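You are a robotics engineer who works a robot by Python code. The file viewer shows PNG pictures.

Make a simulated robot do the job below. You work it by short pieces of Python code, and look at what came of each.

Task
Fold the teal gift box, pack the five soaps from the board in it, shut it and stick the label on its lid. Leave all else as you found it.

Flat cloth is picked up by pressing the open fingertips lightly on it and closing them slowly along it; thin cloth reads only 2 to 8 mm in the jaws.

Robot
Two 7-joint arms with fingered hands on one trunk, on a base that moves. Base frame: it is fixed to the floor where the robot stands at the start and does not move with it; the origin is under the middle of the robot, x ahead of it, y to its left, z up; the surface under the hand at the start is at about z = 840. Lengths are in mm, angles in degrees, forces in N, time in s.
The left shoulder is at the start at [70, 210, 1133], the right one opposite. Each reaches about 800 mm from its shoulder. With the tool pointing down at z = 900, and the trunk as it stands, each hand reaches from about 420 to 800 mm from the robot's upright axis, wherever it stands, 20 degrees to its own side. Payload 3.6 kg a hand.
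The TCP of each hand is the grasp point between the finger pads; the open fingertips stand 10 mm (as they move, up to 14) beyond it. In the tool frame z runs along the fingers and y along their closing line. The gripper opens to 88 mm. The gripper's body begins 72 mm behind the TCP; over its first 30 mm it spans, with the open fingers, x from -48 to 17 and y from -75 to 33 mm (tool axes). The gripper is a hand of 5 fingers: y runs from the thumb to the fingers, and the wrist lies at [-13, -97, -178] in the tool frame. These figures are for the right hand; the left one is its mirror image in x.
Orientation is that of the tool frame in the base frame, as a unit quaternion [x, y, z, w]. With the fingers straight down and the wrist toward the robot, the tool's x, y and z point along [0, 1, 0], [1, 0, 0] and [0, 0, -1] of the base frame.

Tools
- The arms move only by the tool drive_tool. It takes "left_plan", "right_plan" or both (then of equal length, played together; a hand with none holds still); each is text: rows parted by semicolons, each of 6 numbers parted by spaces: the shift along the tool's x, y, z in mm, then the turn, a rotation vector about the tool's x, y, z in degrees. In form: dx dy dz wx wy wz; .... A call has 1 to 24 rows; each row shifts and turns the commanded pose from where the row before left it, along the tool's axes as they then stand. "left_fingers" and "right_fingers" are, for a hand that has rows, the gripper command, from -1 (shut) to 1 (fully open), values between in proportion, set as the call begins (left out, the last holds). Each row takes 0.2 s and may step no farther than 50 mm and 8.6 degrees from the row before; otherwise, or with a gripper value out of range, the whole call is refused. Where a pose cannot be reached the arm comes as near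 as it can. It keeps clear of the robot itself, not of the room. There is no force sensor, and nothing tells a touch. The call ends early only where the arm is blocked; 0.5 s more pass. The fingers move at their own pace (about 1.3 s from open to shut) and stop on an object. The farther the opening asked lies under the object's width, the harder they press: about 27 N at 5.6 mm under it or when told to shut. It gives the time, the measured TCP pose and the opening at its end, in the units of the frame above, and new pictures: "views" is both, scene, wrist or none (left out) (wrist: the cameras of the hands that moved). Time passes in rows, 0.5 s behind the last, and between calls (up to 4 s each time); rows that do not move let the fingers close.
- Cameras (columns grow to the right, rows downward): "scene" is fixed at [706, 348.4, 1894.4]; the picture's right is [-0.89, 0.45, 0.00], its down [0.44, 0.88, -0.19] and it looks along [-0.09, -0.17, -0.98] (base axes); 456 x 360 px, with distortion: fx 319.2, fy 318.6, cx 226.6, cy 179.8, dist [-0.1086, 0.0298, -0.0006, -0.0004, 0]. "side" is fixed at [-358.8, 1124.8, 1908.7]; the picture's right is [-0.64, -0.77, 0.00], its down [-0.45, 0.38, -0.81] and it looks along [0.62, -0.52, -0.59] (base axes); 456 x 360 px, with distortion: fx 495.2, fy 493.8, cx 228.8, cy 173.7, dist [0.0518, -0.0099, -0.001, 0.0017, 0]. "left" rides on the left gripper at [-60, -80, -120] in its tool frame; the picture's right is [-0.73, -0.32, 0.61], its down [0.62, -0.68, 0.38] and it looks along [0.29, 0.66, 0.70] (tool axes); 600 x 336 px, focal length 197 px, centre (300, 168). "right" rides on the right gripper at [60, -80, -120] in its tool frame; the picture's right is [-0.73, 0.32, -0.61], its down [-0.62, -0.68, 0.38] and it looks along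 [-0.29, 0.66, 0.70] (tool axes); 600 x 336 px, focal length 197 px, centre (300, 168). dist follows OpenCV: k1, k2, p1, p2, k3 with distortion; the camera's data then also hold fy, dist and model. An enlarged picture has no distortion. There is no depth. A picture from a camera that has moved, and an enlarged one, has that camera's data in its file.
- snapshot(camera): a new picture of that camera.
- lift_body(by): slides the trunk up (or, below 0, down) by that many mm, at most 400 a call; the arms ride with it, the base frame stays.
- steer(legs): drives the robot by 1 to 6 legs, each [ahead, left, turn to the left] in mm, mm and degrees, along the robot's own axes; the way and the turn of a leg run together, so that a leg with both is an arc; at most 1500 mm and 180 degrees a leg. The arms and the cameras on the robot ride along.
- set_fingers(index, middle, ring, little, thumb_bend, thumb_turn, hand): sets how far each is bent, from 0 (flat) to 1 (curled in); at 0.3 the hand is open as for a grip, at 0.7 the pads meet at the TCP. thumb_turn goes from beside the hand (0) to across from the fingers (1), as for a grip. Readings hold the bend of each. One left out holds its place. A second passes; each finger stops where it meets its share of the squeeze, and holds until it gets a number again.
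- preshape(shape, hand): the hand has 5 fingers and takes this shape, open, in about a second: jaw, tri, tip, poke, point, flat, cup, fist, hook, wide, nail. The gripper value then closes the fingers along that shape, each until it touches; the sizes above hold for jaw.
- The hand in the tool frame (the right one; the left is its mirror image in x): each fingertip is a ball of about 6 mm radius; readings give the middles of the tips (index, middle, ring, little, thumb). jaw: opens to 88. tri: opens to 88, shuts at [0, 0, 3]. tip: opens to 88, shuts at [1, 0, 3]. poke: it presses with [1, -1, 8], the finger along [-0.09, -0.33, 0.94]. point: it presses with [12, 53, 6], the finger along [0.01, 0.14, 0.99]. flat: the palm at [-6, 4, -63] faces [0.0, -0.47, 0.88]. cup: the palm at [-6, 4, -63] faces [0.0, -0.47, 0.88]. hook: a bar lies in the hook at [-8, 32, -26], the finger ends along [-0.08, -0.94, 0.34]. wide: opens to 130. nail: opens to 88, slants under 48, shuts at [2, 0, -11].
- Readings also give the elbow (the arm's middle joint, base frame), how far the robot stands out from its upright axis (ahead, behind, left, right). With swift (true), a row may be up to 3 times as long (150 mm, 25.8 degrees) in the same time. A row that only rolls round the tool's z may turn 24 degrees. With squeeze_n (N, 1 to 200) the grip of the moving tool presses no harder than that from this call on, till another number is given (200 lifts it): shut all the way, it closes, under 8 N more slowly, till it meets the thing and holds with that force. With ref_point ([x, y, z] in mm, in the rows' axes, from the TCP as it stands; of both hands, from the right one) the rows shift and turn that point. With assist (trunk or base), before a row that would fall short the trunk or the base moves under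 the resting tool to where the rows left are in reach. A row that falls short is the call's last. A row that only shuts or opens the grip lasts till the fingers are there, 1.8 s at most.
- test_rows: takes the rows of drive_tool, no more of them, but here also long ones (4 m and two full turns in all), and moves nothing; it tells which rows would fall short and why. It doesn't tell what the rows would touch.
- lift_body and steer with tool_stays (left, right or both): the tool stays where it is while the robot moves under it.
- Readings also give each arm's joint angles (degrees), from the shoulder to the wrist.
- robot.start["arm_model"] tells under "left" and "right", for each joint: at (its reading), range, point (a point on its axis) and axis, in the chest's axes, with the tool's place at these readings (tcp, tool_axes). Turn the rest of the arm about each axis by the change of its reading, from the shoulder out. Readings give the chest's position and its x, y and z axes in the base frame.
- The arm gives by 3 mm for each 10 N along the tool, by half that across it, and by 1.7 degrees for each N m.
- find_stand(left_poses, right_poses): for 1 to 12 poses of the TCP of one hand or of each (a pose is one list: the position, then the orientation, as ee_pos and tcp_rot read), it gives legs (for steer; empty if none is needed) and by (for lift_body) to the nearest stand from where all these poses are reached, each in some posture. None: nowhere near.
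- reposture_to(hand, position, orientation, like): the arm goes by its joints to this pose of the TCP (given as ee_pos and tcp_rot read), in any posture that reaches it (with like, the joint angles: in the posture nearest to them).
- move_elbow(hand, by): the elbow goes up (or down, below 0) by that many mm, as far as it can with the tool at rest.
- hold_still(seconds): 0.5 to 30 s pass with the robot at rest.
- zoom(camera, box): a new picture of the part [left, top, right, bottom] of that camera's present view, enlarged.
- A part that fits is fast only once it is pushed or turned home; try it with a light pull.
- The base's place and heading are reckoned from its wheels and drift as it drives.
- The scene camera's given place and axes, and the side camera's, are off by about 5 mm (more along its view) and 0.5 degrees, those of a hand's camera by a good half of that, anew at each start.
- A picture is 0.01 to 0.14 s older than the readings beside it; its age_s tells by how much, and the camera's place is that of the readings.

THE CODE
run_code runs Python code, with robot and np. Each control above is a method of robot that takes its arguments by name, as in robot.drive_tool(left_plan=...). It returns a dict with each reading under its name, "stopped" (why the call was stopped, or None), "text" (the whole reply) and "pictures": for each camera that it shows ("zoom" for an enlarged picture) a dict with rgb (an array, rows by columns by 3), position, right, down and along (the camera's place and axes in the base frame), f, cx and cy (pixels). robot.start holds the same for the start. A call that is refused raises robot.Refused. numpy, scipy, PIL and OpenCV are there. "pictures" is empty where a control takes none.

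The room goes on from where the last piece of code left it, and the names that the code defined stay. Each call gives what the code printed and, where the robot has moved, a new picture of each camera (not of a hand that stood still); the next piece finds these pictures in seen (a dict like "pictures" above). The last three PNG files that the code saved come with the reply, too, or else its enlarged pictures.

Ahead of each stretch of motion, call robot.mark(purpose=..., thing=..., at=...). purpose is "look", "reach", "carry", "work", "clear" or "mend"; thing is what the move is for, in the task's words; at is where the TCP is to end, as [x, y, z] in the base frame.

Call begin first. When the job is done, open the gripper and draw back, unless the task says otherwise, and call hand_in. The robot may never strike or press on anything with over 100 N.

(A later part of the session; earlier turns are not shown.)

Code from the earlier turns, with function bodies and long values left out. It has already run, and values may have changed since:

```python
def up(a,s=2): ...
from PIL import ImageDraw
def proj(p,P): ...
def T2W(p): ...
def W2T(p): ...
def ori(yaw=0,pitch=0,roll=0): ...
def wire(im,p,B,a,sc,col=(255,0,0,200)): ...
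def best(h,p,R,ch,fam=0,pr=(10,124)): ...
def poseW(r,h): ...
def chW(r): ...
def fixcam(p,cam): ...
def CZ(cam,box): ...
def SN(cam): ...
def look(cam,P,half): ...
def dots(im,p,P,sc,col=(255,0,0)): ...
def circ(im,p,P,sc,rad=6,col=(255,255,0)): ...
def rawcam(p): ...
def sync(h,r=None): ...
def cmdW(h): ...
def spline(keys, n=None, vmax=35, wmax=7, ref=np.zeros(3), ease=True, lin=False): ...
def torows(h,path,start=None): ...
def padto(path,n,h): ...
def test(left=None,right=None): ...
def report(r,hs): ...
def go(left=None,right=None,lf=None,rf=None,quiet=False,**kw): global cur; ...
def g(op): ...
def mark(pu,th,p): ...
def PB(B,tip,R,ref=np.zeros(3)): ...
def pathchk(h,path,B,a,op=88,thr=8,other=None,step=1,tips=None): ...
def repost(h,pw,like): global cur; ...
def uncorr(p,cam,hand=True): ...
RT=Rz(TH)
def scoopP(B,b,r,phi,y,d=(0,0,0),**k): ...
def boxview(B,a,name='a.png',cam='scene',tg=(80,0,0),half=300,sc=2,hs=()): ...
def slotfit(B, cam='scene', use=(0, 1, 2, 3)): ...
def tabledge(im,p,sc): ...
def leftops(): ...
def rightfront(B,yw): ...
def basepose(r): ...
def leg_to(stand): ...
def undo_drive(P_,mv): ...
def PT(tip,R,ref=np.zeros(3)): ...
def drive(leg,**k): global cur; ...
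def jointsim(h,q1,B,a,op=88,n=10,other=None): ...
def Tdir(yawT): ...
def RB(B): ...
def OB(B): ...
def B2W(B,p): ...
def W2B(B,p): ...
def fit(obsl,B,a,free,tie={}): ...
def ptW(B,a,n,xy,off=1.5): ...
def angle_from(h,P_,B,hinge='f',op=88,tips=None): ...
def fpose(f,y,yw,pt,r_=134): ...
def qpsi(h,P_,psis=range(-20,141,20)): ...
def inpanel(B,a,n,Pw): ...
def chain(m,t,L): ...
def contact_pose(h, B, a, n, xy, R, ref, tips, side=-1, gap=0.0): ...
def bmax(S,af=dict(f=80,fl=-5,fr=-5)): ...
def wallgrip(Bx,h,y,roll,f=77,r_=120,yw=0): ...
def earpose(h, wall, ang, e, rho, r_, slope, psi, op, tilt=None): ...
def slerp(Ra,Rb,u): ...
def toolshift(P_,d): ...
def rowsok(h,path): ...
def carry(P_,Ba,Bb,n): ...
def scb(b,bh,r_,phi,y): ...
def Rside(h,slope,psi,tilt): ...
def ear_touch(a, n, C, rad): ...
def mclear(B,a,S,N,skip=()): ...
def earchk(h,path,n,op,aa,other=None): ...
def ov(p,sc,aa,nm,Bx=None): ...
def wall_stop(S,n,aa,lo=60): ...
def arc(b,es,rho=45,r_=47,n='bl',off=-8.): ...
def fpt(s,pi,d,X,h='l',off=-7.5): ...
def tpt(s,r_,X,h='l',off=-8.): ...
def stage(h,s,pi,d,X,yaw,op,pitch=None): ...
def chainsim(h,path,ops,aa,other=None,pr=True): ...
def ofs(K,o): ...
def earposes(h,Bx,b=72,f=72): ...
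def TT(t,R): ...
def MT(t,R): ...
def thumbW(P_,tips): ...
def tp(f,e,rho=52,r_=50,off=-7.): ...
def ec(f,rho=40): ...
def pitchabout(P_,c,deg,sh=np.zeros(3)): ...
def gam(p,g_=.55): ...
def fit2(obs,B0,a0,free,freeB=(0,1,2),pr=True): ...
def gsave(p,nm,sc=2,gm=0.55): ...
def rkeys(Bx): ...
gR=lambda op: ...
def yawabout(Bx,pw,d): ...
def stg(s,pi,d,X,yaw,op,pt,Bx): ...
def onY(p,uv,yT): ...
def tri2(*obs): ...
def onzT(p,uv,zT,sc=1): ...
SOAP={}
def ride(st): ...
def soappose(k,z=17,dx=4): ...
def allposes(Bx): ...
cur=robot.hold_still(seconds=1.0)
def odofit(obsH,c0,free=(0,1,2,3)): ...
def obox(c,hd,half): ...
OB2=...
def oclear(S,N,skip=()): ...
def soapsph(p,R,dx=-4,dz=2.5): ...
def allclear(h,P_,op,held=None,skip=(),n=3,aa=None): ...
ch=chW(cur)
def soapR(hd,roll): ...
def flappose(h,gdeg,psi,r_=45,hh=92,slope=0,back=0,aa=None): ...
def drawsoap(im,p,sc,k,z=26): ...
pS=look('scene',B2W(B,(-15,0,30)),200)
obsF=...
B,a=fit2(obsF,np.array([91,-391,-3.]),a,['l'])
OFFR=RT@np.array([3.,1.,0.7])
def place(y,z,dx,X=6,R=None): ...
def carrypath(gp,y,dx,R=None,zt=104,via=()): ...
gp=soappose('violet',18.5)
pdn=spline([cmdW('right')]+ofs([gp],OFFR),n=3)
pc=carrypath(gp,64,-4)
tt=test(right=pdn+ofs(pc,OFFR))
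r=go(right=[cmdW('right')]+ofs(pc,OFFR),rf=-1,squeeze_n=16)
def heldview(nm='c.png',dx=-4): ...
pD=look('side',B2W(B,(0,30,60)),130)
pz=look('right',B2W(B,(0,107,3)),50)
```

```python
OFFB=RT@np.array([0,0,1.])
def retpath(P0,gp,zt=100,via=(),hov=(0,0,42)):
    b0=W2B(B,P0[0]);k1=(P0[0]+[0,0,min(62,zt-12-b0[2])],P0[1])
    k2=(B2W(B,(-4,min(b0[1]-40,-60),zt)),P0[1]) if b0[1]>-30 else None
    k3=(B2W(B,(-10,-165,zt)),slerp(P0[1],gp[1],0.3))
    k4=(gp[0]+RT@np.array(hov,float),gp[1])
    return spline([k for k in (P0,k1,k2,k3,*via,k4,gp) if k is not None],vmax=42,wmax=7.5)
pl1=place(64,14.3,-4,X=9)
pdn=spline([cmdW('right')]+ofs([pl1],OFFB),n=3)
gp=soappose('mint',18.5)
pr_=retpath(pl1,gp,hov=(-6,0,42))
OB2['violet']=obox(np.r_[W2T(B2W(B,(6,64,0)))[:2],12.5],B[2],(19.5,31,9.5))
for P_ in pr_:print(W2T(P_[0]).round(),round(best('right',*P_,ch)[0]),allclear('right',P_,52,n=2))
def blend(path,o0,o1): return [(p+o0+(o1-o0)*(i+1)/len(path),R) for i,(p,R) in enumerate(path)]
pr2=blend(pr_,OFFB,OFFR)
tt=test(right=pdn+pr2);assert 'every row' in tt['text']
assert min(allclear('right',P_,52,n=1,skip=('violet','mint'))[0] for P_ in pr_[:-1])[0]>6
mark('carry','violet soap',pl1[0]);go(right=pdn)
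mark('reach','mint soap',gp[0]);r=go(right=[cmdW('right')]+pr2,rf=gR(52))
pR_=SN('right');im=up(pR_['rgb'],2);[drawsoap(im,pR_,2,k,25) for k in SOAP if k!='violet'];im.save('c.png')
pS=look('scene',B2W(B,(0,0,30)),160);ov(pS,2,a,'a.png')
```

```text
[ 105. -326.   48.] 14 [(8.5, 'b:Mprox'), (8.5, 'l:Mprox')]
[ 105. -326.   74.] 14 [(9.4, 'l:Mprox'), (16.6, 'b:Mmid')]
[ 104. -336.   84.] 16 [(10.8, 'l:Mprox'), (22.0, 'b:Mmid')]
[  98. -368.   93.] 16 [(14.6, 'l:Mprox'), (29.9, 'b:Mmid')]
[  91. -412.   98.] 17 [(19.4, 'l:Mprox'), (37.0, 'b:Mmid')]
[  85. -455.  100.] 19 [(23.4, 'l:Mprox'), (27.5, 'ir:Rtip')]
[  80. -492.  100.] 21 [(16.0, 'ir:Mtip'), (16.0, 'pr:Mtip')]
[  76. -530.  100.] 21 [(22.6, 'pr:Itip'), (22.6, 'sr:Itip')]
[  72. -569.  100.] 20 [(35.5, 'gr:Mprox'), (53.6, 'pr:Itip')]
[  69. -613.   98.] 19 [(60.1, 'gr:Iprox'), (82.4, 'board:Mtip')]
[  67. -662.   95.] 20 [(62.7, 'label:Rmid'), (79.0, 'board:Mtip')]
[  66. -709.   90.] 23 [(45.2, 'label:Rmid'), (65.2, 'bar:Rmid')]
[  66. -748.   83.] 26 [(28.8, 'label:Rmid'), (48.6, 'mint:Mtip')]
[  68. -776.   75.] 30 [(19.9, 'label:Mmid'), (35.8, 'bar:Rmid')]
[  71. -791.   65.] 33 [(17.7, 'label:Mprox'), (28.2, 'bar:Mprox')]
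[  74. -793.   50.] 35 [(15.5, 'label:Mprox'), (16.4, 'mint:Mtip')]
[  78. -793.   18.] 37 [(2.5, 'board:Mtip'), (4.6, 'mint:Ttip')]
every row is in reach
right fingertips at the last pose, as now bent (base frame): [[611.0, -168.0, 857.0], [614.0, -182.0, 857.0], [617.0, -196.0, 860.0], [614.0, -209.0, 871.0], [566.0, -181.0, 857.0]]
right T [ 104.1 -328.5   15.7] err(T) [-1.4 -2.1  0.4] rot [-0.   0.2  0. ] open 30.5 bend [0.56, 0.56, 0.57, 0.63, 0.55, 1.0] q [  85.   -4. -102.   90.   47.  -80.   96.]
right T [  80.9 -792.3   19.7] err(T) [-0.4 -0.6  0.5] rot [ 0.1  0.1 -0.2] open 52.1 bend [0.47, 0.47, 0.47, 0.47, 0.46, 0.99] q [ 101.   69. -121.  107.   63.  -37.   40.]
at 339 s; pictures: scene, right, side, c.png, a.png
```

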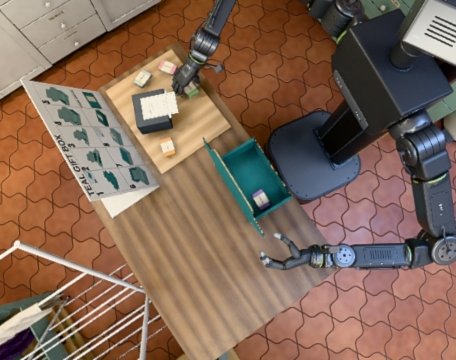

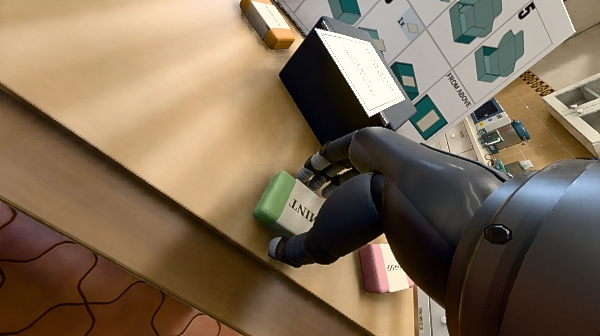

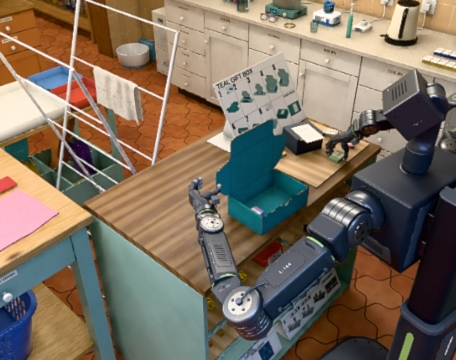

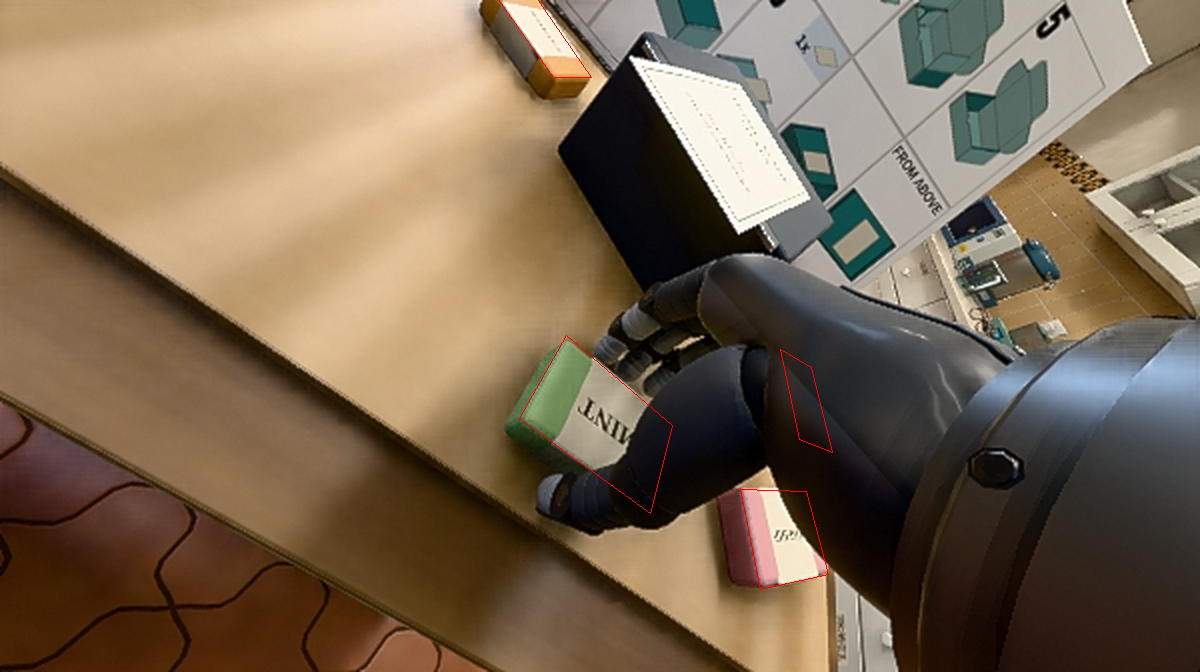

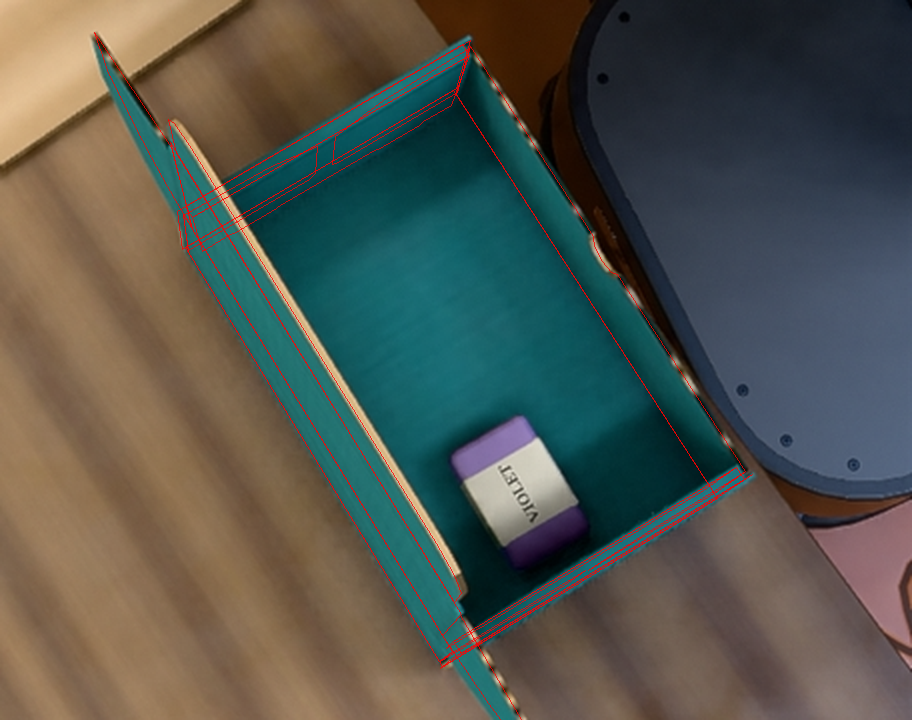

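```python
def soapinbox(p,pts,z,sc=2):
    Q=np.array([W2B(B,T2W(onzT(p,u,z,sc))) for u in pts]);return Q
Q=soapinbox(pS,[(463,476),(535,437),(579,504),(505,547)],21.5);print(Q.round(1),Q.mean(0).round(1))
print(soapinbox(pS,[(487,430),(556,553)],19).round(1))
pLab1=look('right',T2W((175,-760,80)),60);up(pLab1['rgb'],2).save('b.png')
vy=Q.mean(0)[1]
Pm=poseW(cur,'right');c,h=SOAP['mint'];rel=(T2W([c[0],c[1],0])-Pm[0])@Pm[1];print('soap in tool',rel.round(1))
y2=vy-64
pc=carrypath(Pm,y2,rel[0]);pl2=place(y2,Pm[0][2]-840.5-4.0,rel[0],X=7)
pc=spline([Pm,(Pm[0]+RT@np.array([-6,0,40]),Pm[1]),(T2W((66,-720,92)),Pm[1]),(B2W(B,(-8,-160,104)),slerp(Pm[1],pl2[1],0.75)),place(y2-28,102,rel[0],X=3),place(y2,62,rel[0],X=7),pl2],vmax=[40,42,44,42,36,24],wmax=7.5)
for P_ in pc:print(W2B(B,P_[0]).round(),round(best('right',*P_,ch)[0]),allclear('right',P_,38,rel[0],skip=('mint',),n=2))
o0=cmdW('right')[0]-Pm[0];pc2=blend(pc,o0,RT@np.array([0.8,1.2,0]))
tt=test(right=pc2);assert 'every row' in tt['text']
```

```text
[[ 23.1  45.8  21.5]
 [-14.1  47.6  21.5]
 [-14.7  83.5  21.5]
 [ 24.1  82.7  21.5]] [ 4.6 64.9 21.5]
[[ 2.3 33.5 19. ]
 [ 5.6 96.7 19. ]]
soap in tool [-4.3 -2.5 19.7]
[   7. -399.   52.] 35 [(16.5, 'label:Mprox'), (24.7, 'bar:Mprox')]
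[   1. -387.   73.] 31 [(19.9, 'label:Mprox'), (35.0, 'bar:Rprox')]
[  -6. -344.   89.] 26 [(38.4, 'label:Rmid'), (57.4, 'bar:Rmid')]
[  -9. -303.   95.] 22 [(55.8, 'label:Rmid'), (74.7, 'bar:Rmid')]
[ -10. -258.  100.] 20 [(73.3, 'label:Rmid'), (80.7, 'board:soap')]
[ -10. -210.  103.] 19 [(55.2, 'gr:Iprox'), (72.1, 'pr:soap')]
[  -8. -163.  104.] 21 [(31.3, 'pr:soap'), (31.3, 'sr:soap')]
[  -4. -115.  104.] 23 [(17.4, 'pr:soap'), (17.4, 'sr:soap')]
[ -1. -67. 103.] 20 [(19.8, 'ir:soap'), (19.8, 'pr:soap')]
[  3. -29. 102.] 18 [(20.6, 'l:Mprox'), (41.5, 'b:Mmid')]
[ 6. -2. 83.] 18 [(16.7, 'l:Mprox'), (28.1, 'b:Mmid')]
[ 7.  5. 54.] 19 [(14.4, 'l:Mprox'), (14.7, 'b:Mprox')]
[ 7.  5. 33.] 19 [(3.4, 'violet:soap'), (14.3, 'b:Mprox')]
[ 7.  5. 16.] 20 [(0.6, 'violet:soap'), (0.7, 'base:soap')]
every row is in reach
right fingertips at the last pose, as now bent (base frame): [[583.0, 233.0, 853.0], [585.0, 219.0, 853.0], [586.0, 205.0, 856.0], [589.0, 193.0, 867.0], [519.0, 222.0, 853.0]]
at 339 s; pictures: scene, side, b.png
```

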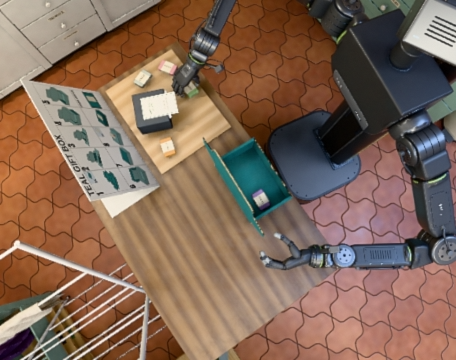

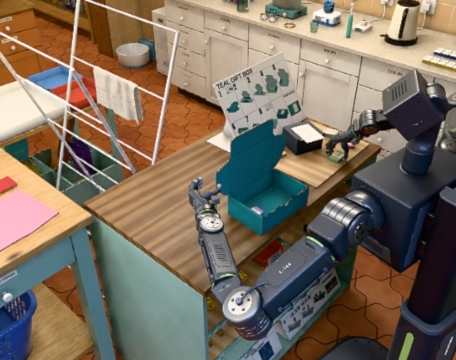

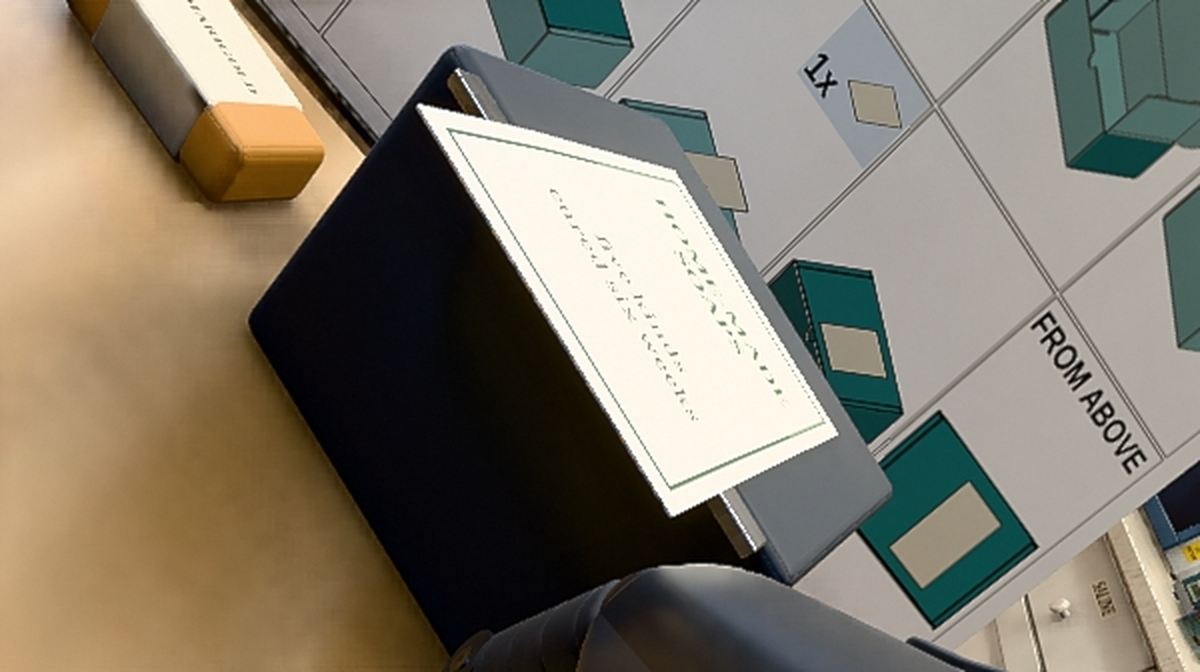

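```python
y2=-3.0;pl2=place(y2,Pm[0][2]-840.5-4.2,rel[0],X=8)
pc=spline([Pm,(Pm[0]+RT@np.array([-6,0,40]),Pm[1]),(T2W((66,-720,92)),Pm[1]),(B2W(B,(-8,-160,104)),slerp(Pm[1],pl2[1],0.75)),place(y2-28,102,rel[0],X=3),place(y2-1.5,62,rel[0],X=8),pl2],vmax=[40,42,44,42,36,22],wmax=7.5)
pc2=blend(pc,o0,RT@np.array([0.8,1.2,0]))
tt=test(right=pc2);assert 'every row' in tt['text']
mark('carry','mint soap',pl2[0])
r=go(right=[cmdW('right')]+pc2,rf=-1,squeeze_n=16)
print(np.array(r['right_fingertips']),W2B(B,poseW(cur,'right')[0]).round(1))
pR_=heldview()
pz=look('right',B2W(B,(0,107,3)),60);gsave(pz,'a.png',gm=0.45)
pS=look('scene',B2W(B,(0,0,30)),160);ov(pS,2,a,'b.png')
```

```text
every row is in reach
right fingertips at the last pose, as now bent (base frame): [[585.0, 229.0, 853.0], [586.0, 215.0, 853.0], [587.0, 201.0, 856.0], [590.0, 189.0, 867.0], [521.0, 218.0, 853.0]]
right T [  99.2 -390.9   14.7] err(T) [-2.2  0.7 -0.8] rot [0.2 0.2 0.3] open 31.1 bend [0.56, 0.56, 0.56, 0.61, 0.55, 1.0] q [  97.    4. -115.  102.   52.  -68.  105.]
[[  4.7  22.8   2.8]
 [ -8.8  22.6   3.7]
 [-23.4  20.7   0. ]
 [-35.8  17.3  -9.2]
 [ -1.4 -24.7   3.3]] [ 6.5  3.2 14.7]
at 344 s; pictures: scene, right, side, c.png, a.png, b.png
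```

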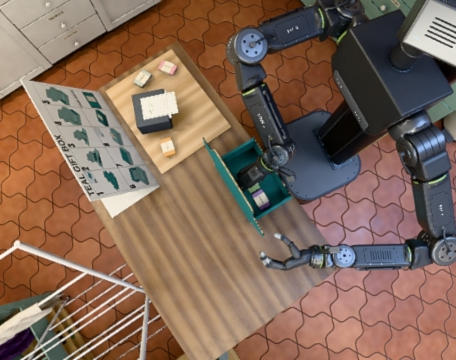

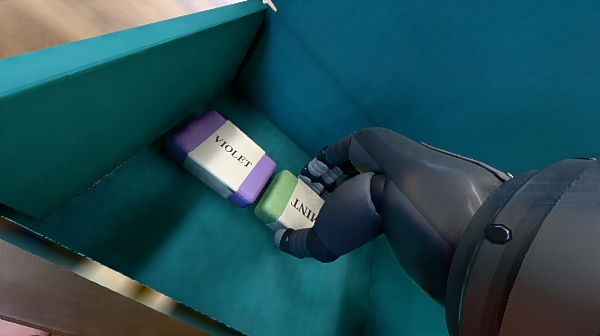

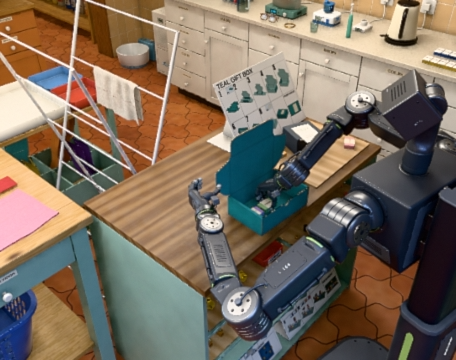

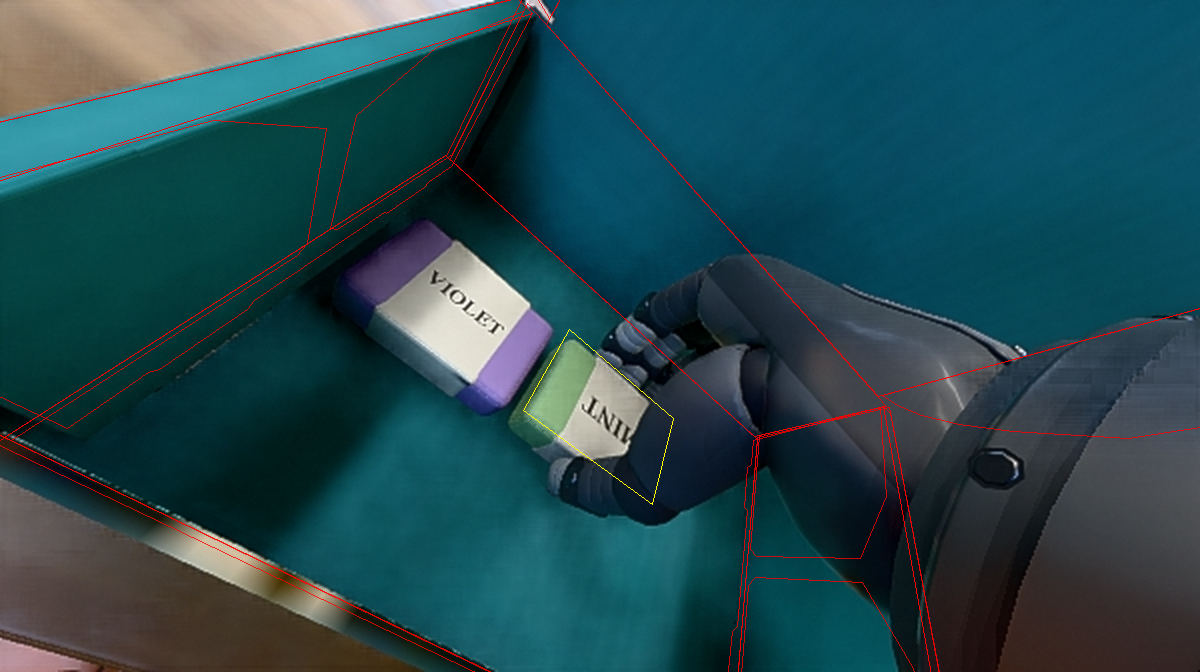

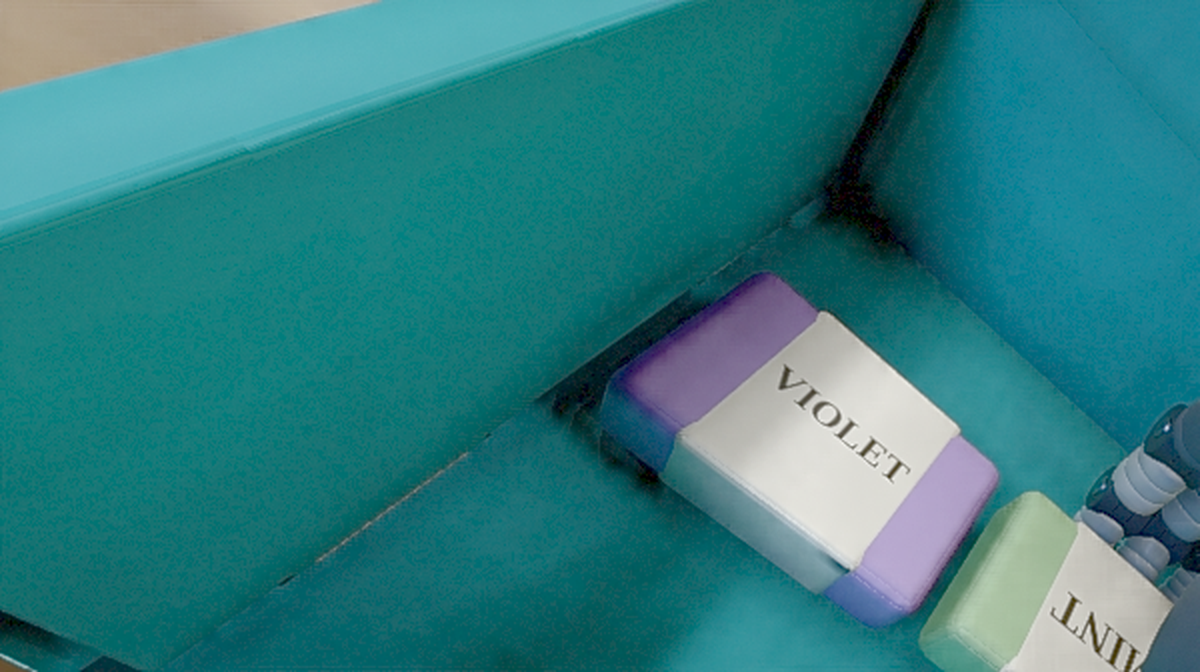

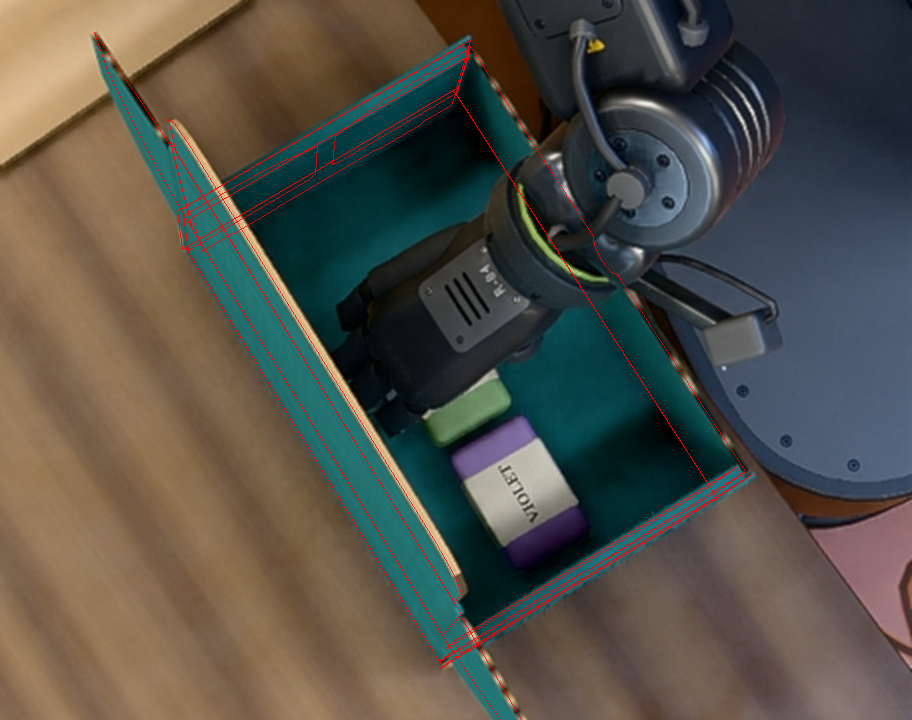

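```python
OB2['mint']=obox(np.r_[W2T(B2W(B,(5.5,-2.5,0)))[:2],12.5],B[2],(19.5,31.5,9.5))
P0=poseW(cur,'right');o0=cmdW('right')[0]-P0[0]
gp=soappose('rosehip',18.5,dx=13)
pr_=retpath(P0,gp,via=[(T2W((64,-790,88)),RT@ori(18,0,0))],hov=(-5,0,42))
print([(W2T(P_[0]).round().tolist(),round(best('right',*P_,ch)[0]),allclear('right',P_,52,n=1)[0]) for P_ in pr_])
pr2=blend(pr_,o0,RT@np.array([1.,0.6,0.]))
tt=test(right=pr2);assert 'every row' in tt['text']
assert min(allclear('right',P_,52,n=1,skip=('rosehip','mint'))[0] for P_ in pr_[:-1])[0]>6
mark('reach','rosehip soap',gp[0]);r=go(right=[cmdW('right')]+pr2,rf=gR(52))
pR_=SN('right');im=up(pR_['rgb'],2);[drawsoap(im,pR_,2,k,25) for k in ('rosehip','sage','marigold')];im.save('c.png')
pS=look('scene',B2W(B,(0,0,30)),160);ov(pS,2,a,'a.png')
```

```text
[([99.0, -391.0, 50.0], 19, (11.0, 'b:Mprox')), ([99.0, -391.0, 76.0], 18, (11.9, 'l:Mprox')), ([93.0, -413.0, 93.0], 18, (16.9, 'l:Mprox')), ([85.0, -455.0, 100.0], 19, (23.3, 'l:Mprox')), ([80.0, -493.0, 100.0], 23, (15.9, 'ir:Mtip')), ([76.0, -533.0, 100.0], 22, (21.8, 'pr:Itip')), ([72.0, -573.0, 100.0], 20, (33.8, 'gr:Mprox')), ([68.0, -614.0, 99.0], 20, (58.1, 'gr:Iprox')), ([66.0, -656.0, 98.0], 21, (68.3, 'label:Rmid')), ([64.0, -698.0, 95.0], 24, (52.3, 'label:Rmid')), ([63.0, -738.0, 92.0], 28, (37.9, 'label:Rmid')), ([64.0, -777.0, 89.0], 34, (26.3, 'label:Rmid')), ([66.0, -818.0, 85.0], 35, (34.8, 'label:Mmid')), ([74.0, -863.0, 78.0], 34, (46.6, 'rosehip:Mtip')), ([82.0, -893.0, 68.0], 31, (33.6, 'rosehip:Mtip')), ([88.0, -899.0, 52.0], 33, (18.5, 'rosehip:Mtip')), ([91.0, -899.0, 19.0], 35, (2.5, 'board:Mtip'))]
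every row is in reach
right fingertips at the last pose, as now bent (base frame): [[632.0, -264.0, 856.0], [641.0, -274.0, 857.0], [649.0, -286.0, 860.0], [655.0, -298.0, 870.0], [599.0, -298.0, 856.0]]
right T [  91.5 -899.1   20. ] err(T) [-0.2 -0.5  1.5] rot [-0.  -0.1  0. ] open 52.6 bend [0.46, 0.46, 0.46, 0.46, 0.46, 0.99] q [  94.   67. -115.   74.  129.  -43.  -54.]
at 350 s; pictures: scene, right, side, c.png, a.png
```

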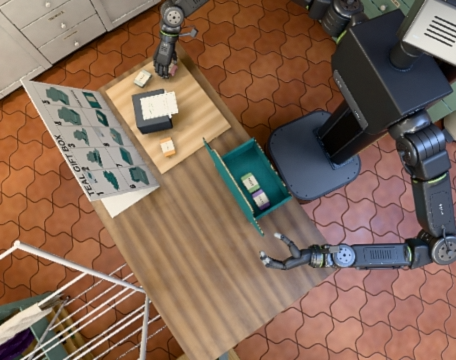

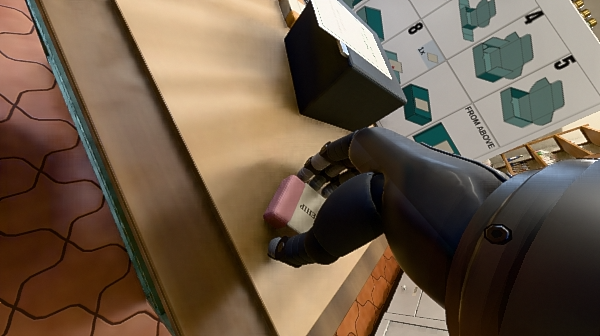

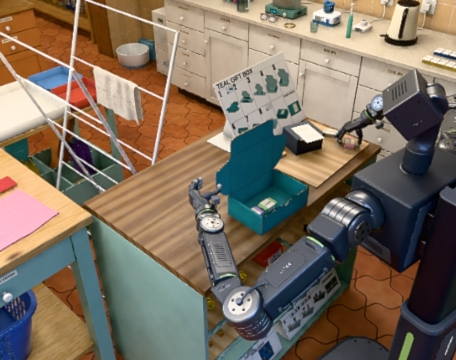

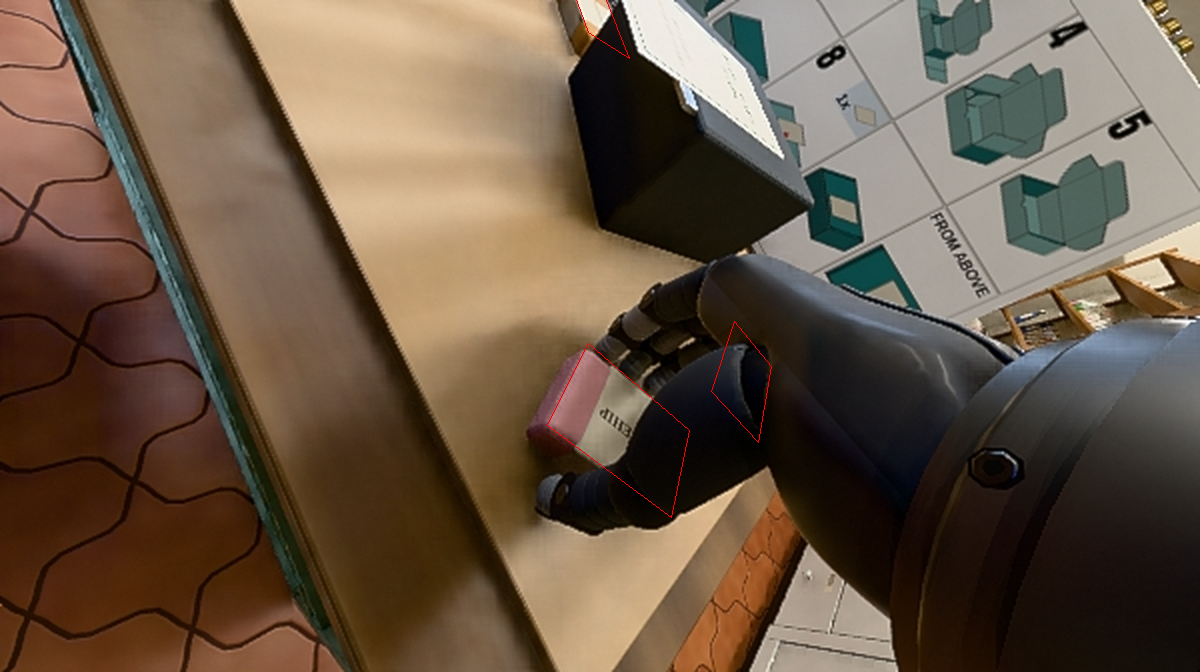

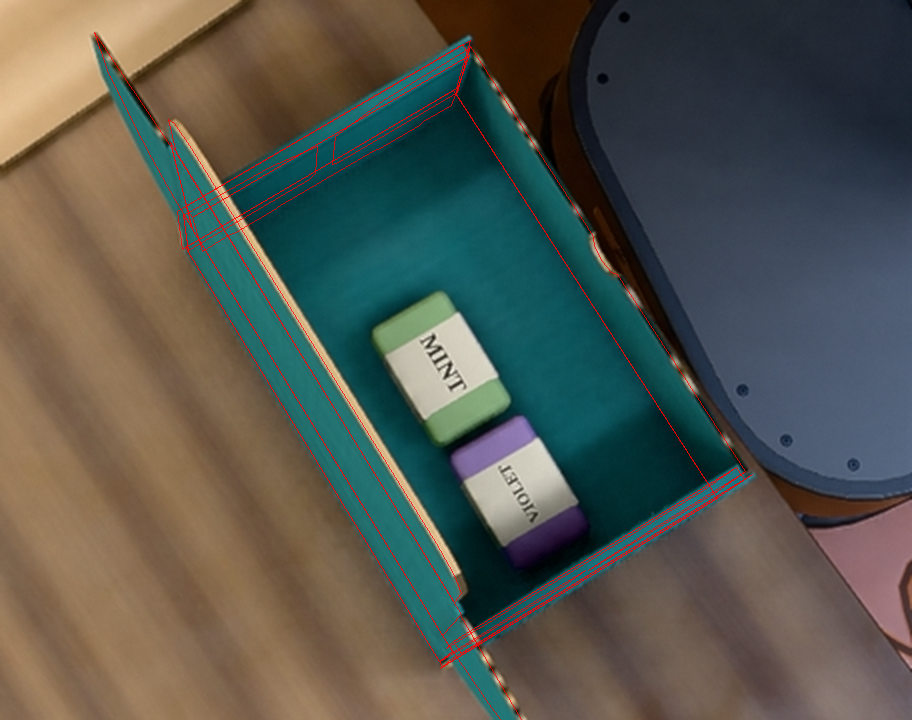

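```python
print(soapinbox(pS,[(384,357),(456,312),(497,376),(425,420)],21.5).mean(0).round(1),soapinbox(pS,[(405,308),(479,431)],19).round(1))
pLab2=look('right',T2W((175,-770,80)),70)
Pm=poseW(cur,'right');o0=cmdW('right')[0]-Pm[0];c,h=SOAP['rosehip'];rel=(T2W([c[0],c[1],0])-Pm[0])@Pm[1];print('soap in tool',rel.round(1))
zp=Pm[0][2]-840.5-4.4
pl3a=place(-68,zp+4,rel[0],X=8);pl3=place(-63.5,zp,rel[0],X=8)
pc=spline([Pm,(Pm[0]+RT@np.array([-5,0,40]),Pm[1]),(T2W((64,-790,90)),RT@ori(18,0,0)),(B2W(B,(-8,-165,104)),slerp(Pm[1],pl3[1],0.85)),place(-90,103,rel[0],X=2),place(-66,70,rel[0],X=8),pl3a],vmax=[40,42,44,40,30,24],wmax=7.5)+[pl3]
print([(W2B(B,P_[0]).round().tolist(),round(best('right',*P_,ch)[0]),allclear('right',P_,38,rel[0],skip=('rosehip',),n=2)) for P_ in pc[-8:]])
print(min(allclear('right',P_,38,rel[0],skip=('rosehip',),n=1)[0] for P_ in pc[:-4]))
pc2=blend(pc,o0,RT@np.array([1.5,0,0.3]))
tt=test(right=pc2);assert 'every row' in tt['text']
```

```text
[ 5.2 -2.1 21.5] [[  4.3 -33.7  19. ]
 [  5.7  32.   19. ]]
soap in tool [-12.6  -0.8  20. ]
[([-7.0, -149.0, 104.0], 22, [(26.6, 'pr:soap'), (26.6, 'sr:soap')]), ([-2.0, -105.0, 104.0], 23, [(16.9, 'pr:soap'), (16.9, 'sr:soap')]), ([3.0, -74.0, 102.0], 20, [(15.2, 'ir:soap'), (15.2, 'pr:soap')]), ([7.0, -55.0, 79.0], 20, [(6.9, 'ir:soap'), (6.9, 'pr:soap')]), ([8.0, -53.0, 56.0], 21, [(8.5, 'ir:soap'), (9.9, 'pr:Lmid')]), ([8.0, -54.0, 37.0], 21, [(6.9, 'mint:soap'), (7.0, 'ir:Lprox')]), ([8.0, -55.0, 20.0], 21, [(2.5, 'mint:soap'), (4.5, 'ir:Lprox')]), ([8.0, -51.0, 16.0], 21, [(-2.0, 'mint:soap'), (0.6, 'base:soap')])]
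(6.9, 'ir:soap')
every row is in reach
right fingertips at the last pose, as now bent (base frame): [[590.0, 176.0, 854.0], [592.0, 162.0, 853.0], [593.0, 148.0, 857.0], [596.0, 135.0, 867.0], [526.0, 165.0, 854.0]]
at 350 s; pictures: scene, side, 1095_zoom.png
```

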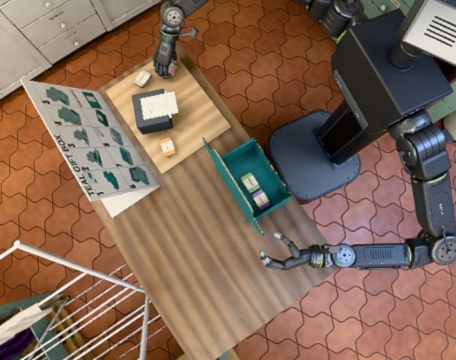

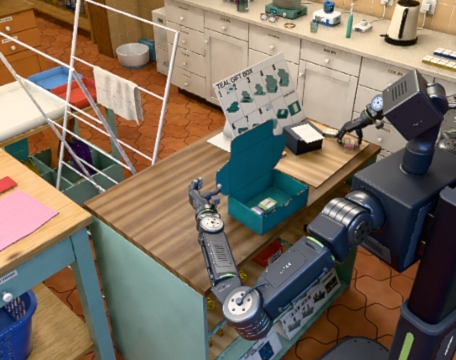

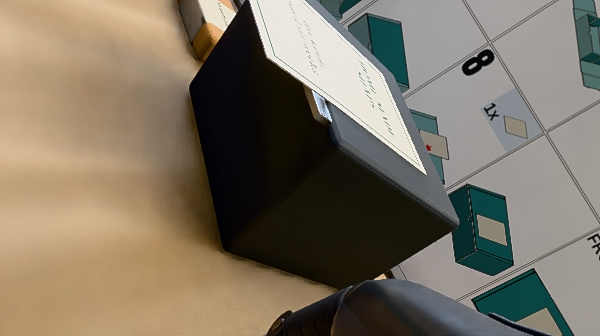

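```python
pc=spline([Pm,(Pm[0]+RT@np.array([-5,0,40]),Pm[1]),(T2W((64,-790,90)),RT@ori(18,0,0)),(B2W(B,(-8,-165,106)),slerp(Pm[1],pl3[1],0.85)),place(-72,104,rel[0],X=5),place(-64,76,rel[0],X=8),pl3a],vmax=[40,42,44,40,22,24],wmax=7.5)+[pl3]
print([(W2B(B,P_[0]).round().tolist(),allclear('right',P_,38,rel[0],skip=('rosehip',),n=1)) for P_ in pc[-8:]])
pc2=blend(pc,o0,RT@np.array([1.5,0,0.3]))
tt=test(right=pc2);assert 'every row' in tt['text']
mark('carry','rosehip soap',pl3[0])
r=go(right=[cmdW('right')]+pc2,rf=-1,squeeze_n=16)
print(np.array(r['right_fingertips']),W2B(B,poseW(cur,'right')[0]).round(1))
pR_=heldview(dx=rel[0])
pS=look('scene',B2W(B,(0,0,30)),160);ov(pS,2,a,'b.png')
```

```text
[([-2.0, -109.0, 106.0], [(19.5, 'ir:soap')]), ([3.0, -70.0, 105.0], [(17.9, 'ir:soap')]), ([6.0, -56.0, 99.0], [(16.7, 'l:Mprox')]), ([8.0, -51.0, 76.0], [(10.5, 'ir:soap')]), ([8.0, -52.0, 57.0], [(10.3, 'ir:soap')]), ([8.0, -53.0, 38.0], [(6.6, 'mint:soap')]), ([8.0, -55.0, 20.0], [(2.5, 'mint:soap')]), ([8.0, -51.0, 16.0], [(-2.0, 'mint:soap')])]
every row is in reach
right fingertips at the last pose, as now bent (base frame): [[590.0, 176.0, 854.0], [591.0, 162.0, 853.0], [593.0, 148.0, 857.0], [596.0, 136.0, 867.0], [526.0, 166.0, 854.0]]
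right T [  97.7 -444.8   16.7] err(T) [-1.4  0.2  0.8] rot [0.2 0.  0.1] open 30.6 bend [0.56, 0.56, 0.57, 0.62, 0.55, 1.0] q [  98.   14. -117.  108.   49.  -67.  104.]
[[  5.1  21.1   3.1]
 [ -9.2  20.4   2.4]
 [-23.   20.6   0.5]
 [-36.8  16.8 -10.6]
 [  0.8 -26.7   2.8]] [  8.1 -50.7  16.7]
at 356 s; pictures: scene, right, side, c.png, b.png
```

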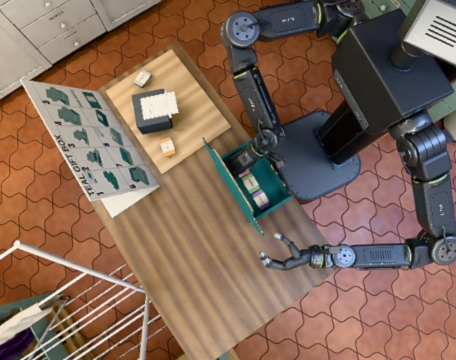

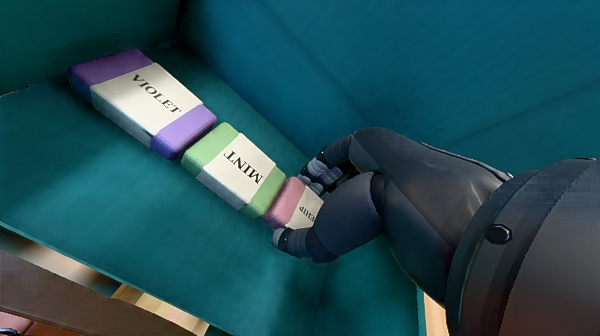

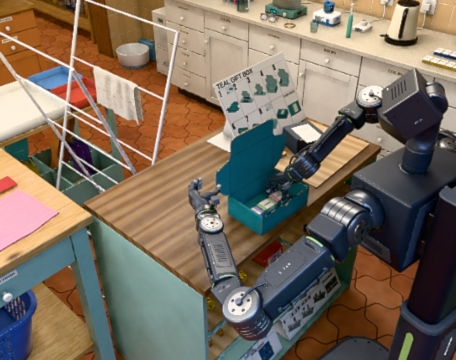

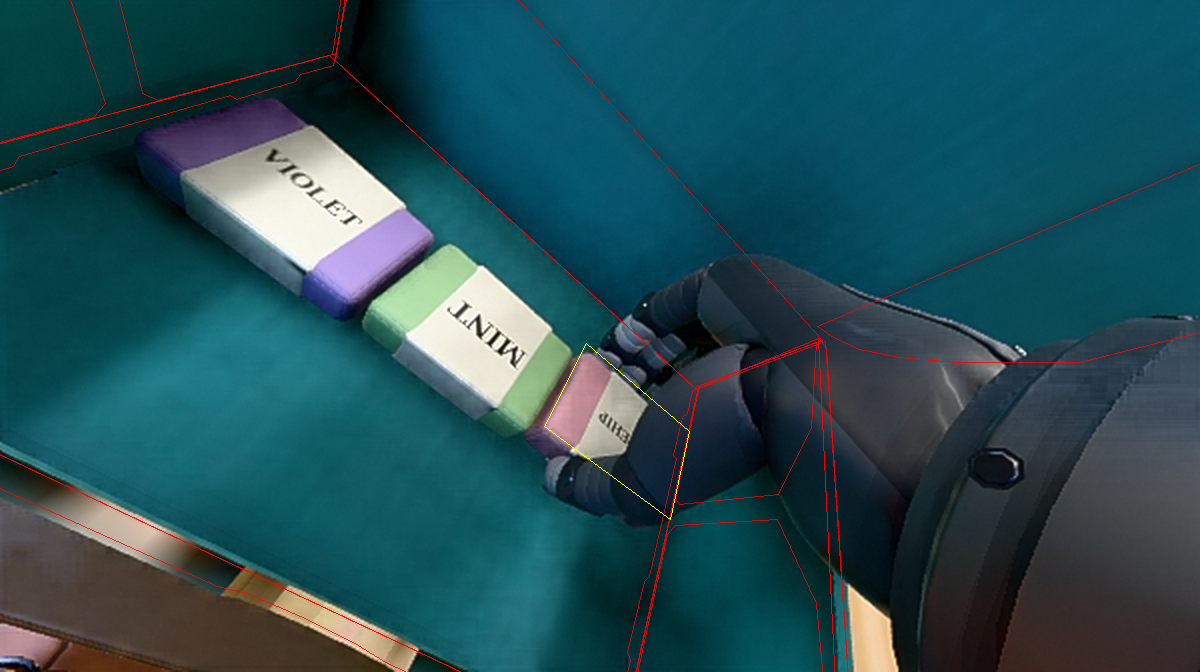

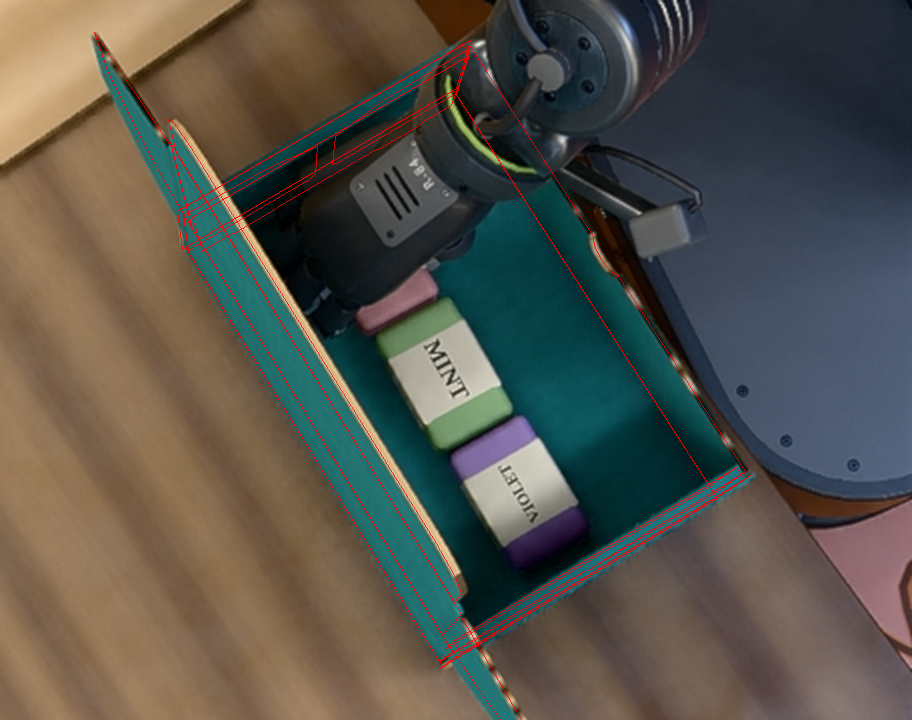

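```python
for w,s in (((406,342),(500,383)),((480,266),(428,425)),((552,328),(388,361)),((495,408),(461,319))):
    X,e=tri2((pR_,2,w),(pS,2,s));print(W2B(B,X).round(1),e)
OB2['mint']=obox(np.r_[W2T(B2W(B,(5,1,0)))[:2],12.5],B[2],(19.5,31.5,9.5));OB2['rosehip']=obox(np.r_[W2T(B2W(B,(5,-62,0)))[:2],12.5],B[2],(19.5,31.5,9.5))
P0=poseW(cur,'right');o0=cmdW('right')[0]-P0[0]
gp=soappose('sage',18.5,dx=5)
k1=(P0[0]+[0,0,62],P0[1]);k2=(B2W(B,(0,-75,100)),P0[1]);k3=(B2W(B,(-8,-170,106)),slerp(P0[1],gp[1],0.12))
pr_=spline([P0,k1,k2,k3,(T2W((112,-810,114)),slerp(P0[1],gp[1],0.65)),(gp[0]+RT@np.array([-6,3,50]),gp[1]),gp],vmax=[36,30,44,46,40,24],wmax=7.5)
print([(W2T(P_[0]).round().tolist(),round(best('right',*P_,ch)[0]),allclear('right',P_,52,n=1)[0]) for P_ in pr_])
pr2=blend(pr_,o0,RT@np.array([1.,0.6,-0.3]))
tt=test(right=pr2);assert 'every row' in tt['text']
assert min(allclear('right',P_,52,n=1,skip=('rosehip','sage'))[0] for P_ in pr_[:-1])[0]>6
mark('reach','sage soap',gp[0]);r=go(right=[cmdW('right')]+pr2,rf=gR(52))
pR_=SN('right');im=up(pR_['rgb'],2);[drawsoap(im,pR_,2,k,25) for k in ('sage',)];im.save('c.png')
pS=look('scene',B2W(B,(0,0,30)),160);ov(pS,2,a,'a.png')
```

```text
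[-14.1  17.4  18.7] [0.8, 0.8]
[24.4 17.  21. ] [0.9, 0.9]
[ 24.1 -17.2  20.9] [0.7, 0.7]
[-14.8 -16.1  19.7] [0.1, 0.1]
[([98.0, -445.0, 45.0], 21, (9.4, 'b:Mprox')), ([98.0, -445.0, 70.0], 21, (10.2, 'l:Mprox')), ([95.0, -450.0, 90.0], 20, (13.6, 'l:Mprox')), ([87.0, -474.0, 101.0], 21, (19.8, 'l:Mprox')), ([82.0, -510.0, 104.0], 21, (20.0, 'pr:Ttip')), ([76.0, -553.0, 106.0], 20, (29.8, 'gr:Mprox')), ([72.0, -594.0, 107.0], 18, (50.3, 'gr:Iprox')), ([73.0, -639.0, 109.0], 16, (75.1, 'label:Rmid')), ([79.0, -686.0, 111.0], 16, (54.5, 'label:Mmid')), ([88.0, -732.0, 113.0], 14, (37.3, 'label:Itip')), ([100.0, -774.0, 114.0], 14, (24.2, 'label:Itip')), ([112.0, -810.0, 114.0], 15, (34.8, 'bar:Itip')), ([131.0, -846.0, 110.0], 14, (44.3, 'bar:Ttip')), ([157.0, -881.0, 99.0], 15, (38.5, 'dispenser:Ttip')), ([180.0, -907.0, 84.0], 17, (48.6, 'dispenser:Ttip')), ([193.0, -920.0, 70.0], 18, (35.4, 'sage:Mtip')), ([196.0, -922.0, 55.0], 19, (21.4, 'sage:Mtip')), ([199.0, -923.0, 37.0], 21, (8.0, 'sage:Itip')), ([199.0, -923.0, 18.0], 22, (2.5, 'board:Mtip'))]
every row is in reach
right fingertips at the last pose, as now bent (base frame): [[744.0, -304.0, 856.0], [732.0, -312.0, 856.0], [720.0, -319.0, 859.0], [707.0, -322.0, 869.0], [716.0, -266.0, 856.0]]
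right T [ 199.4 -922.9   18.3] err(T) [-0.9 -0.6  0.1] rot [ 0.1 -0.1  0.3] open 52.4 bend [0.46, 0.47, 0.47, 0.47, 0.46, 1.0] q [  95.   38. -123.   55.   71.  -60.   86.]
at 361 s; pictures: scene, right, side, c.png, a.png
```

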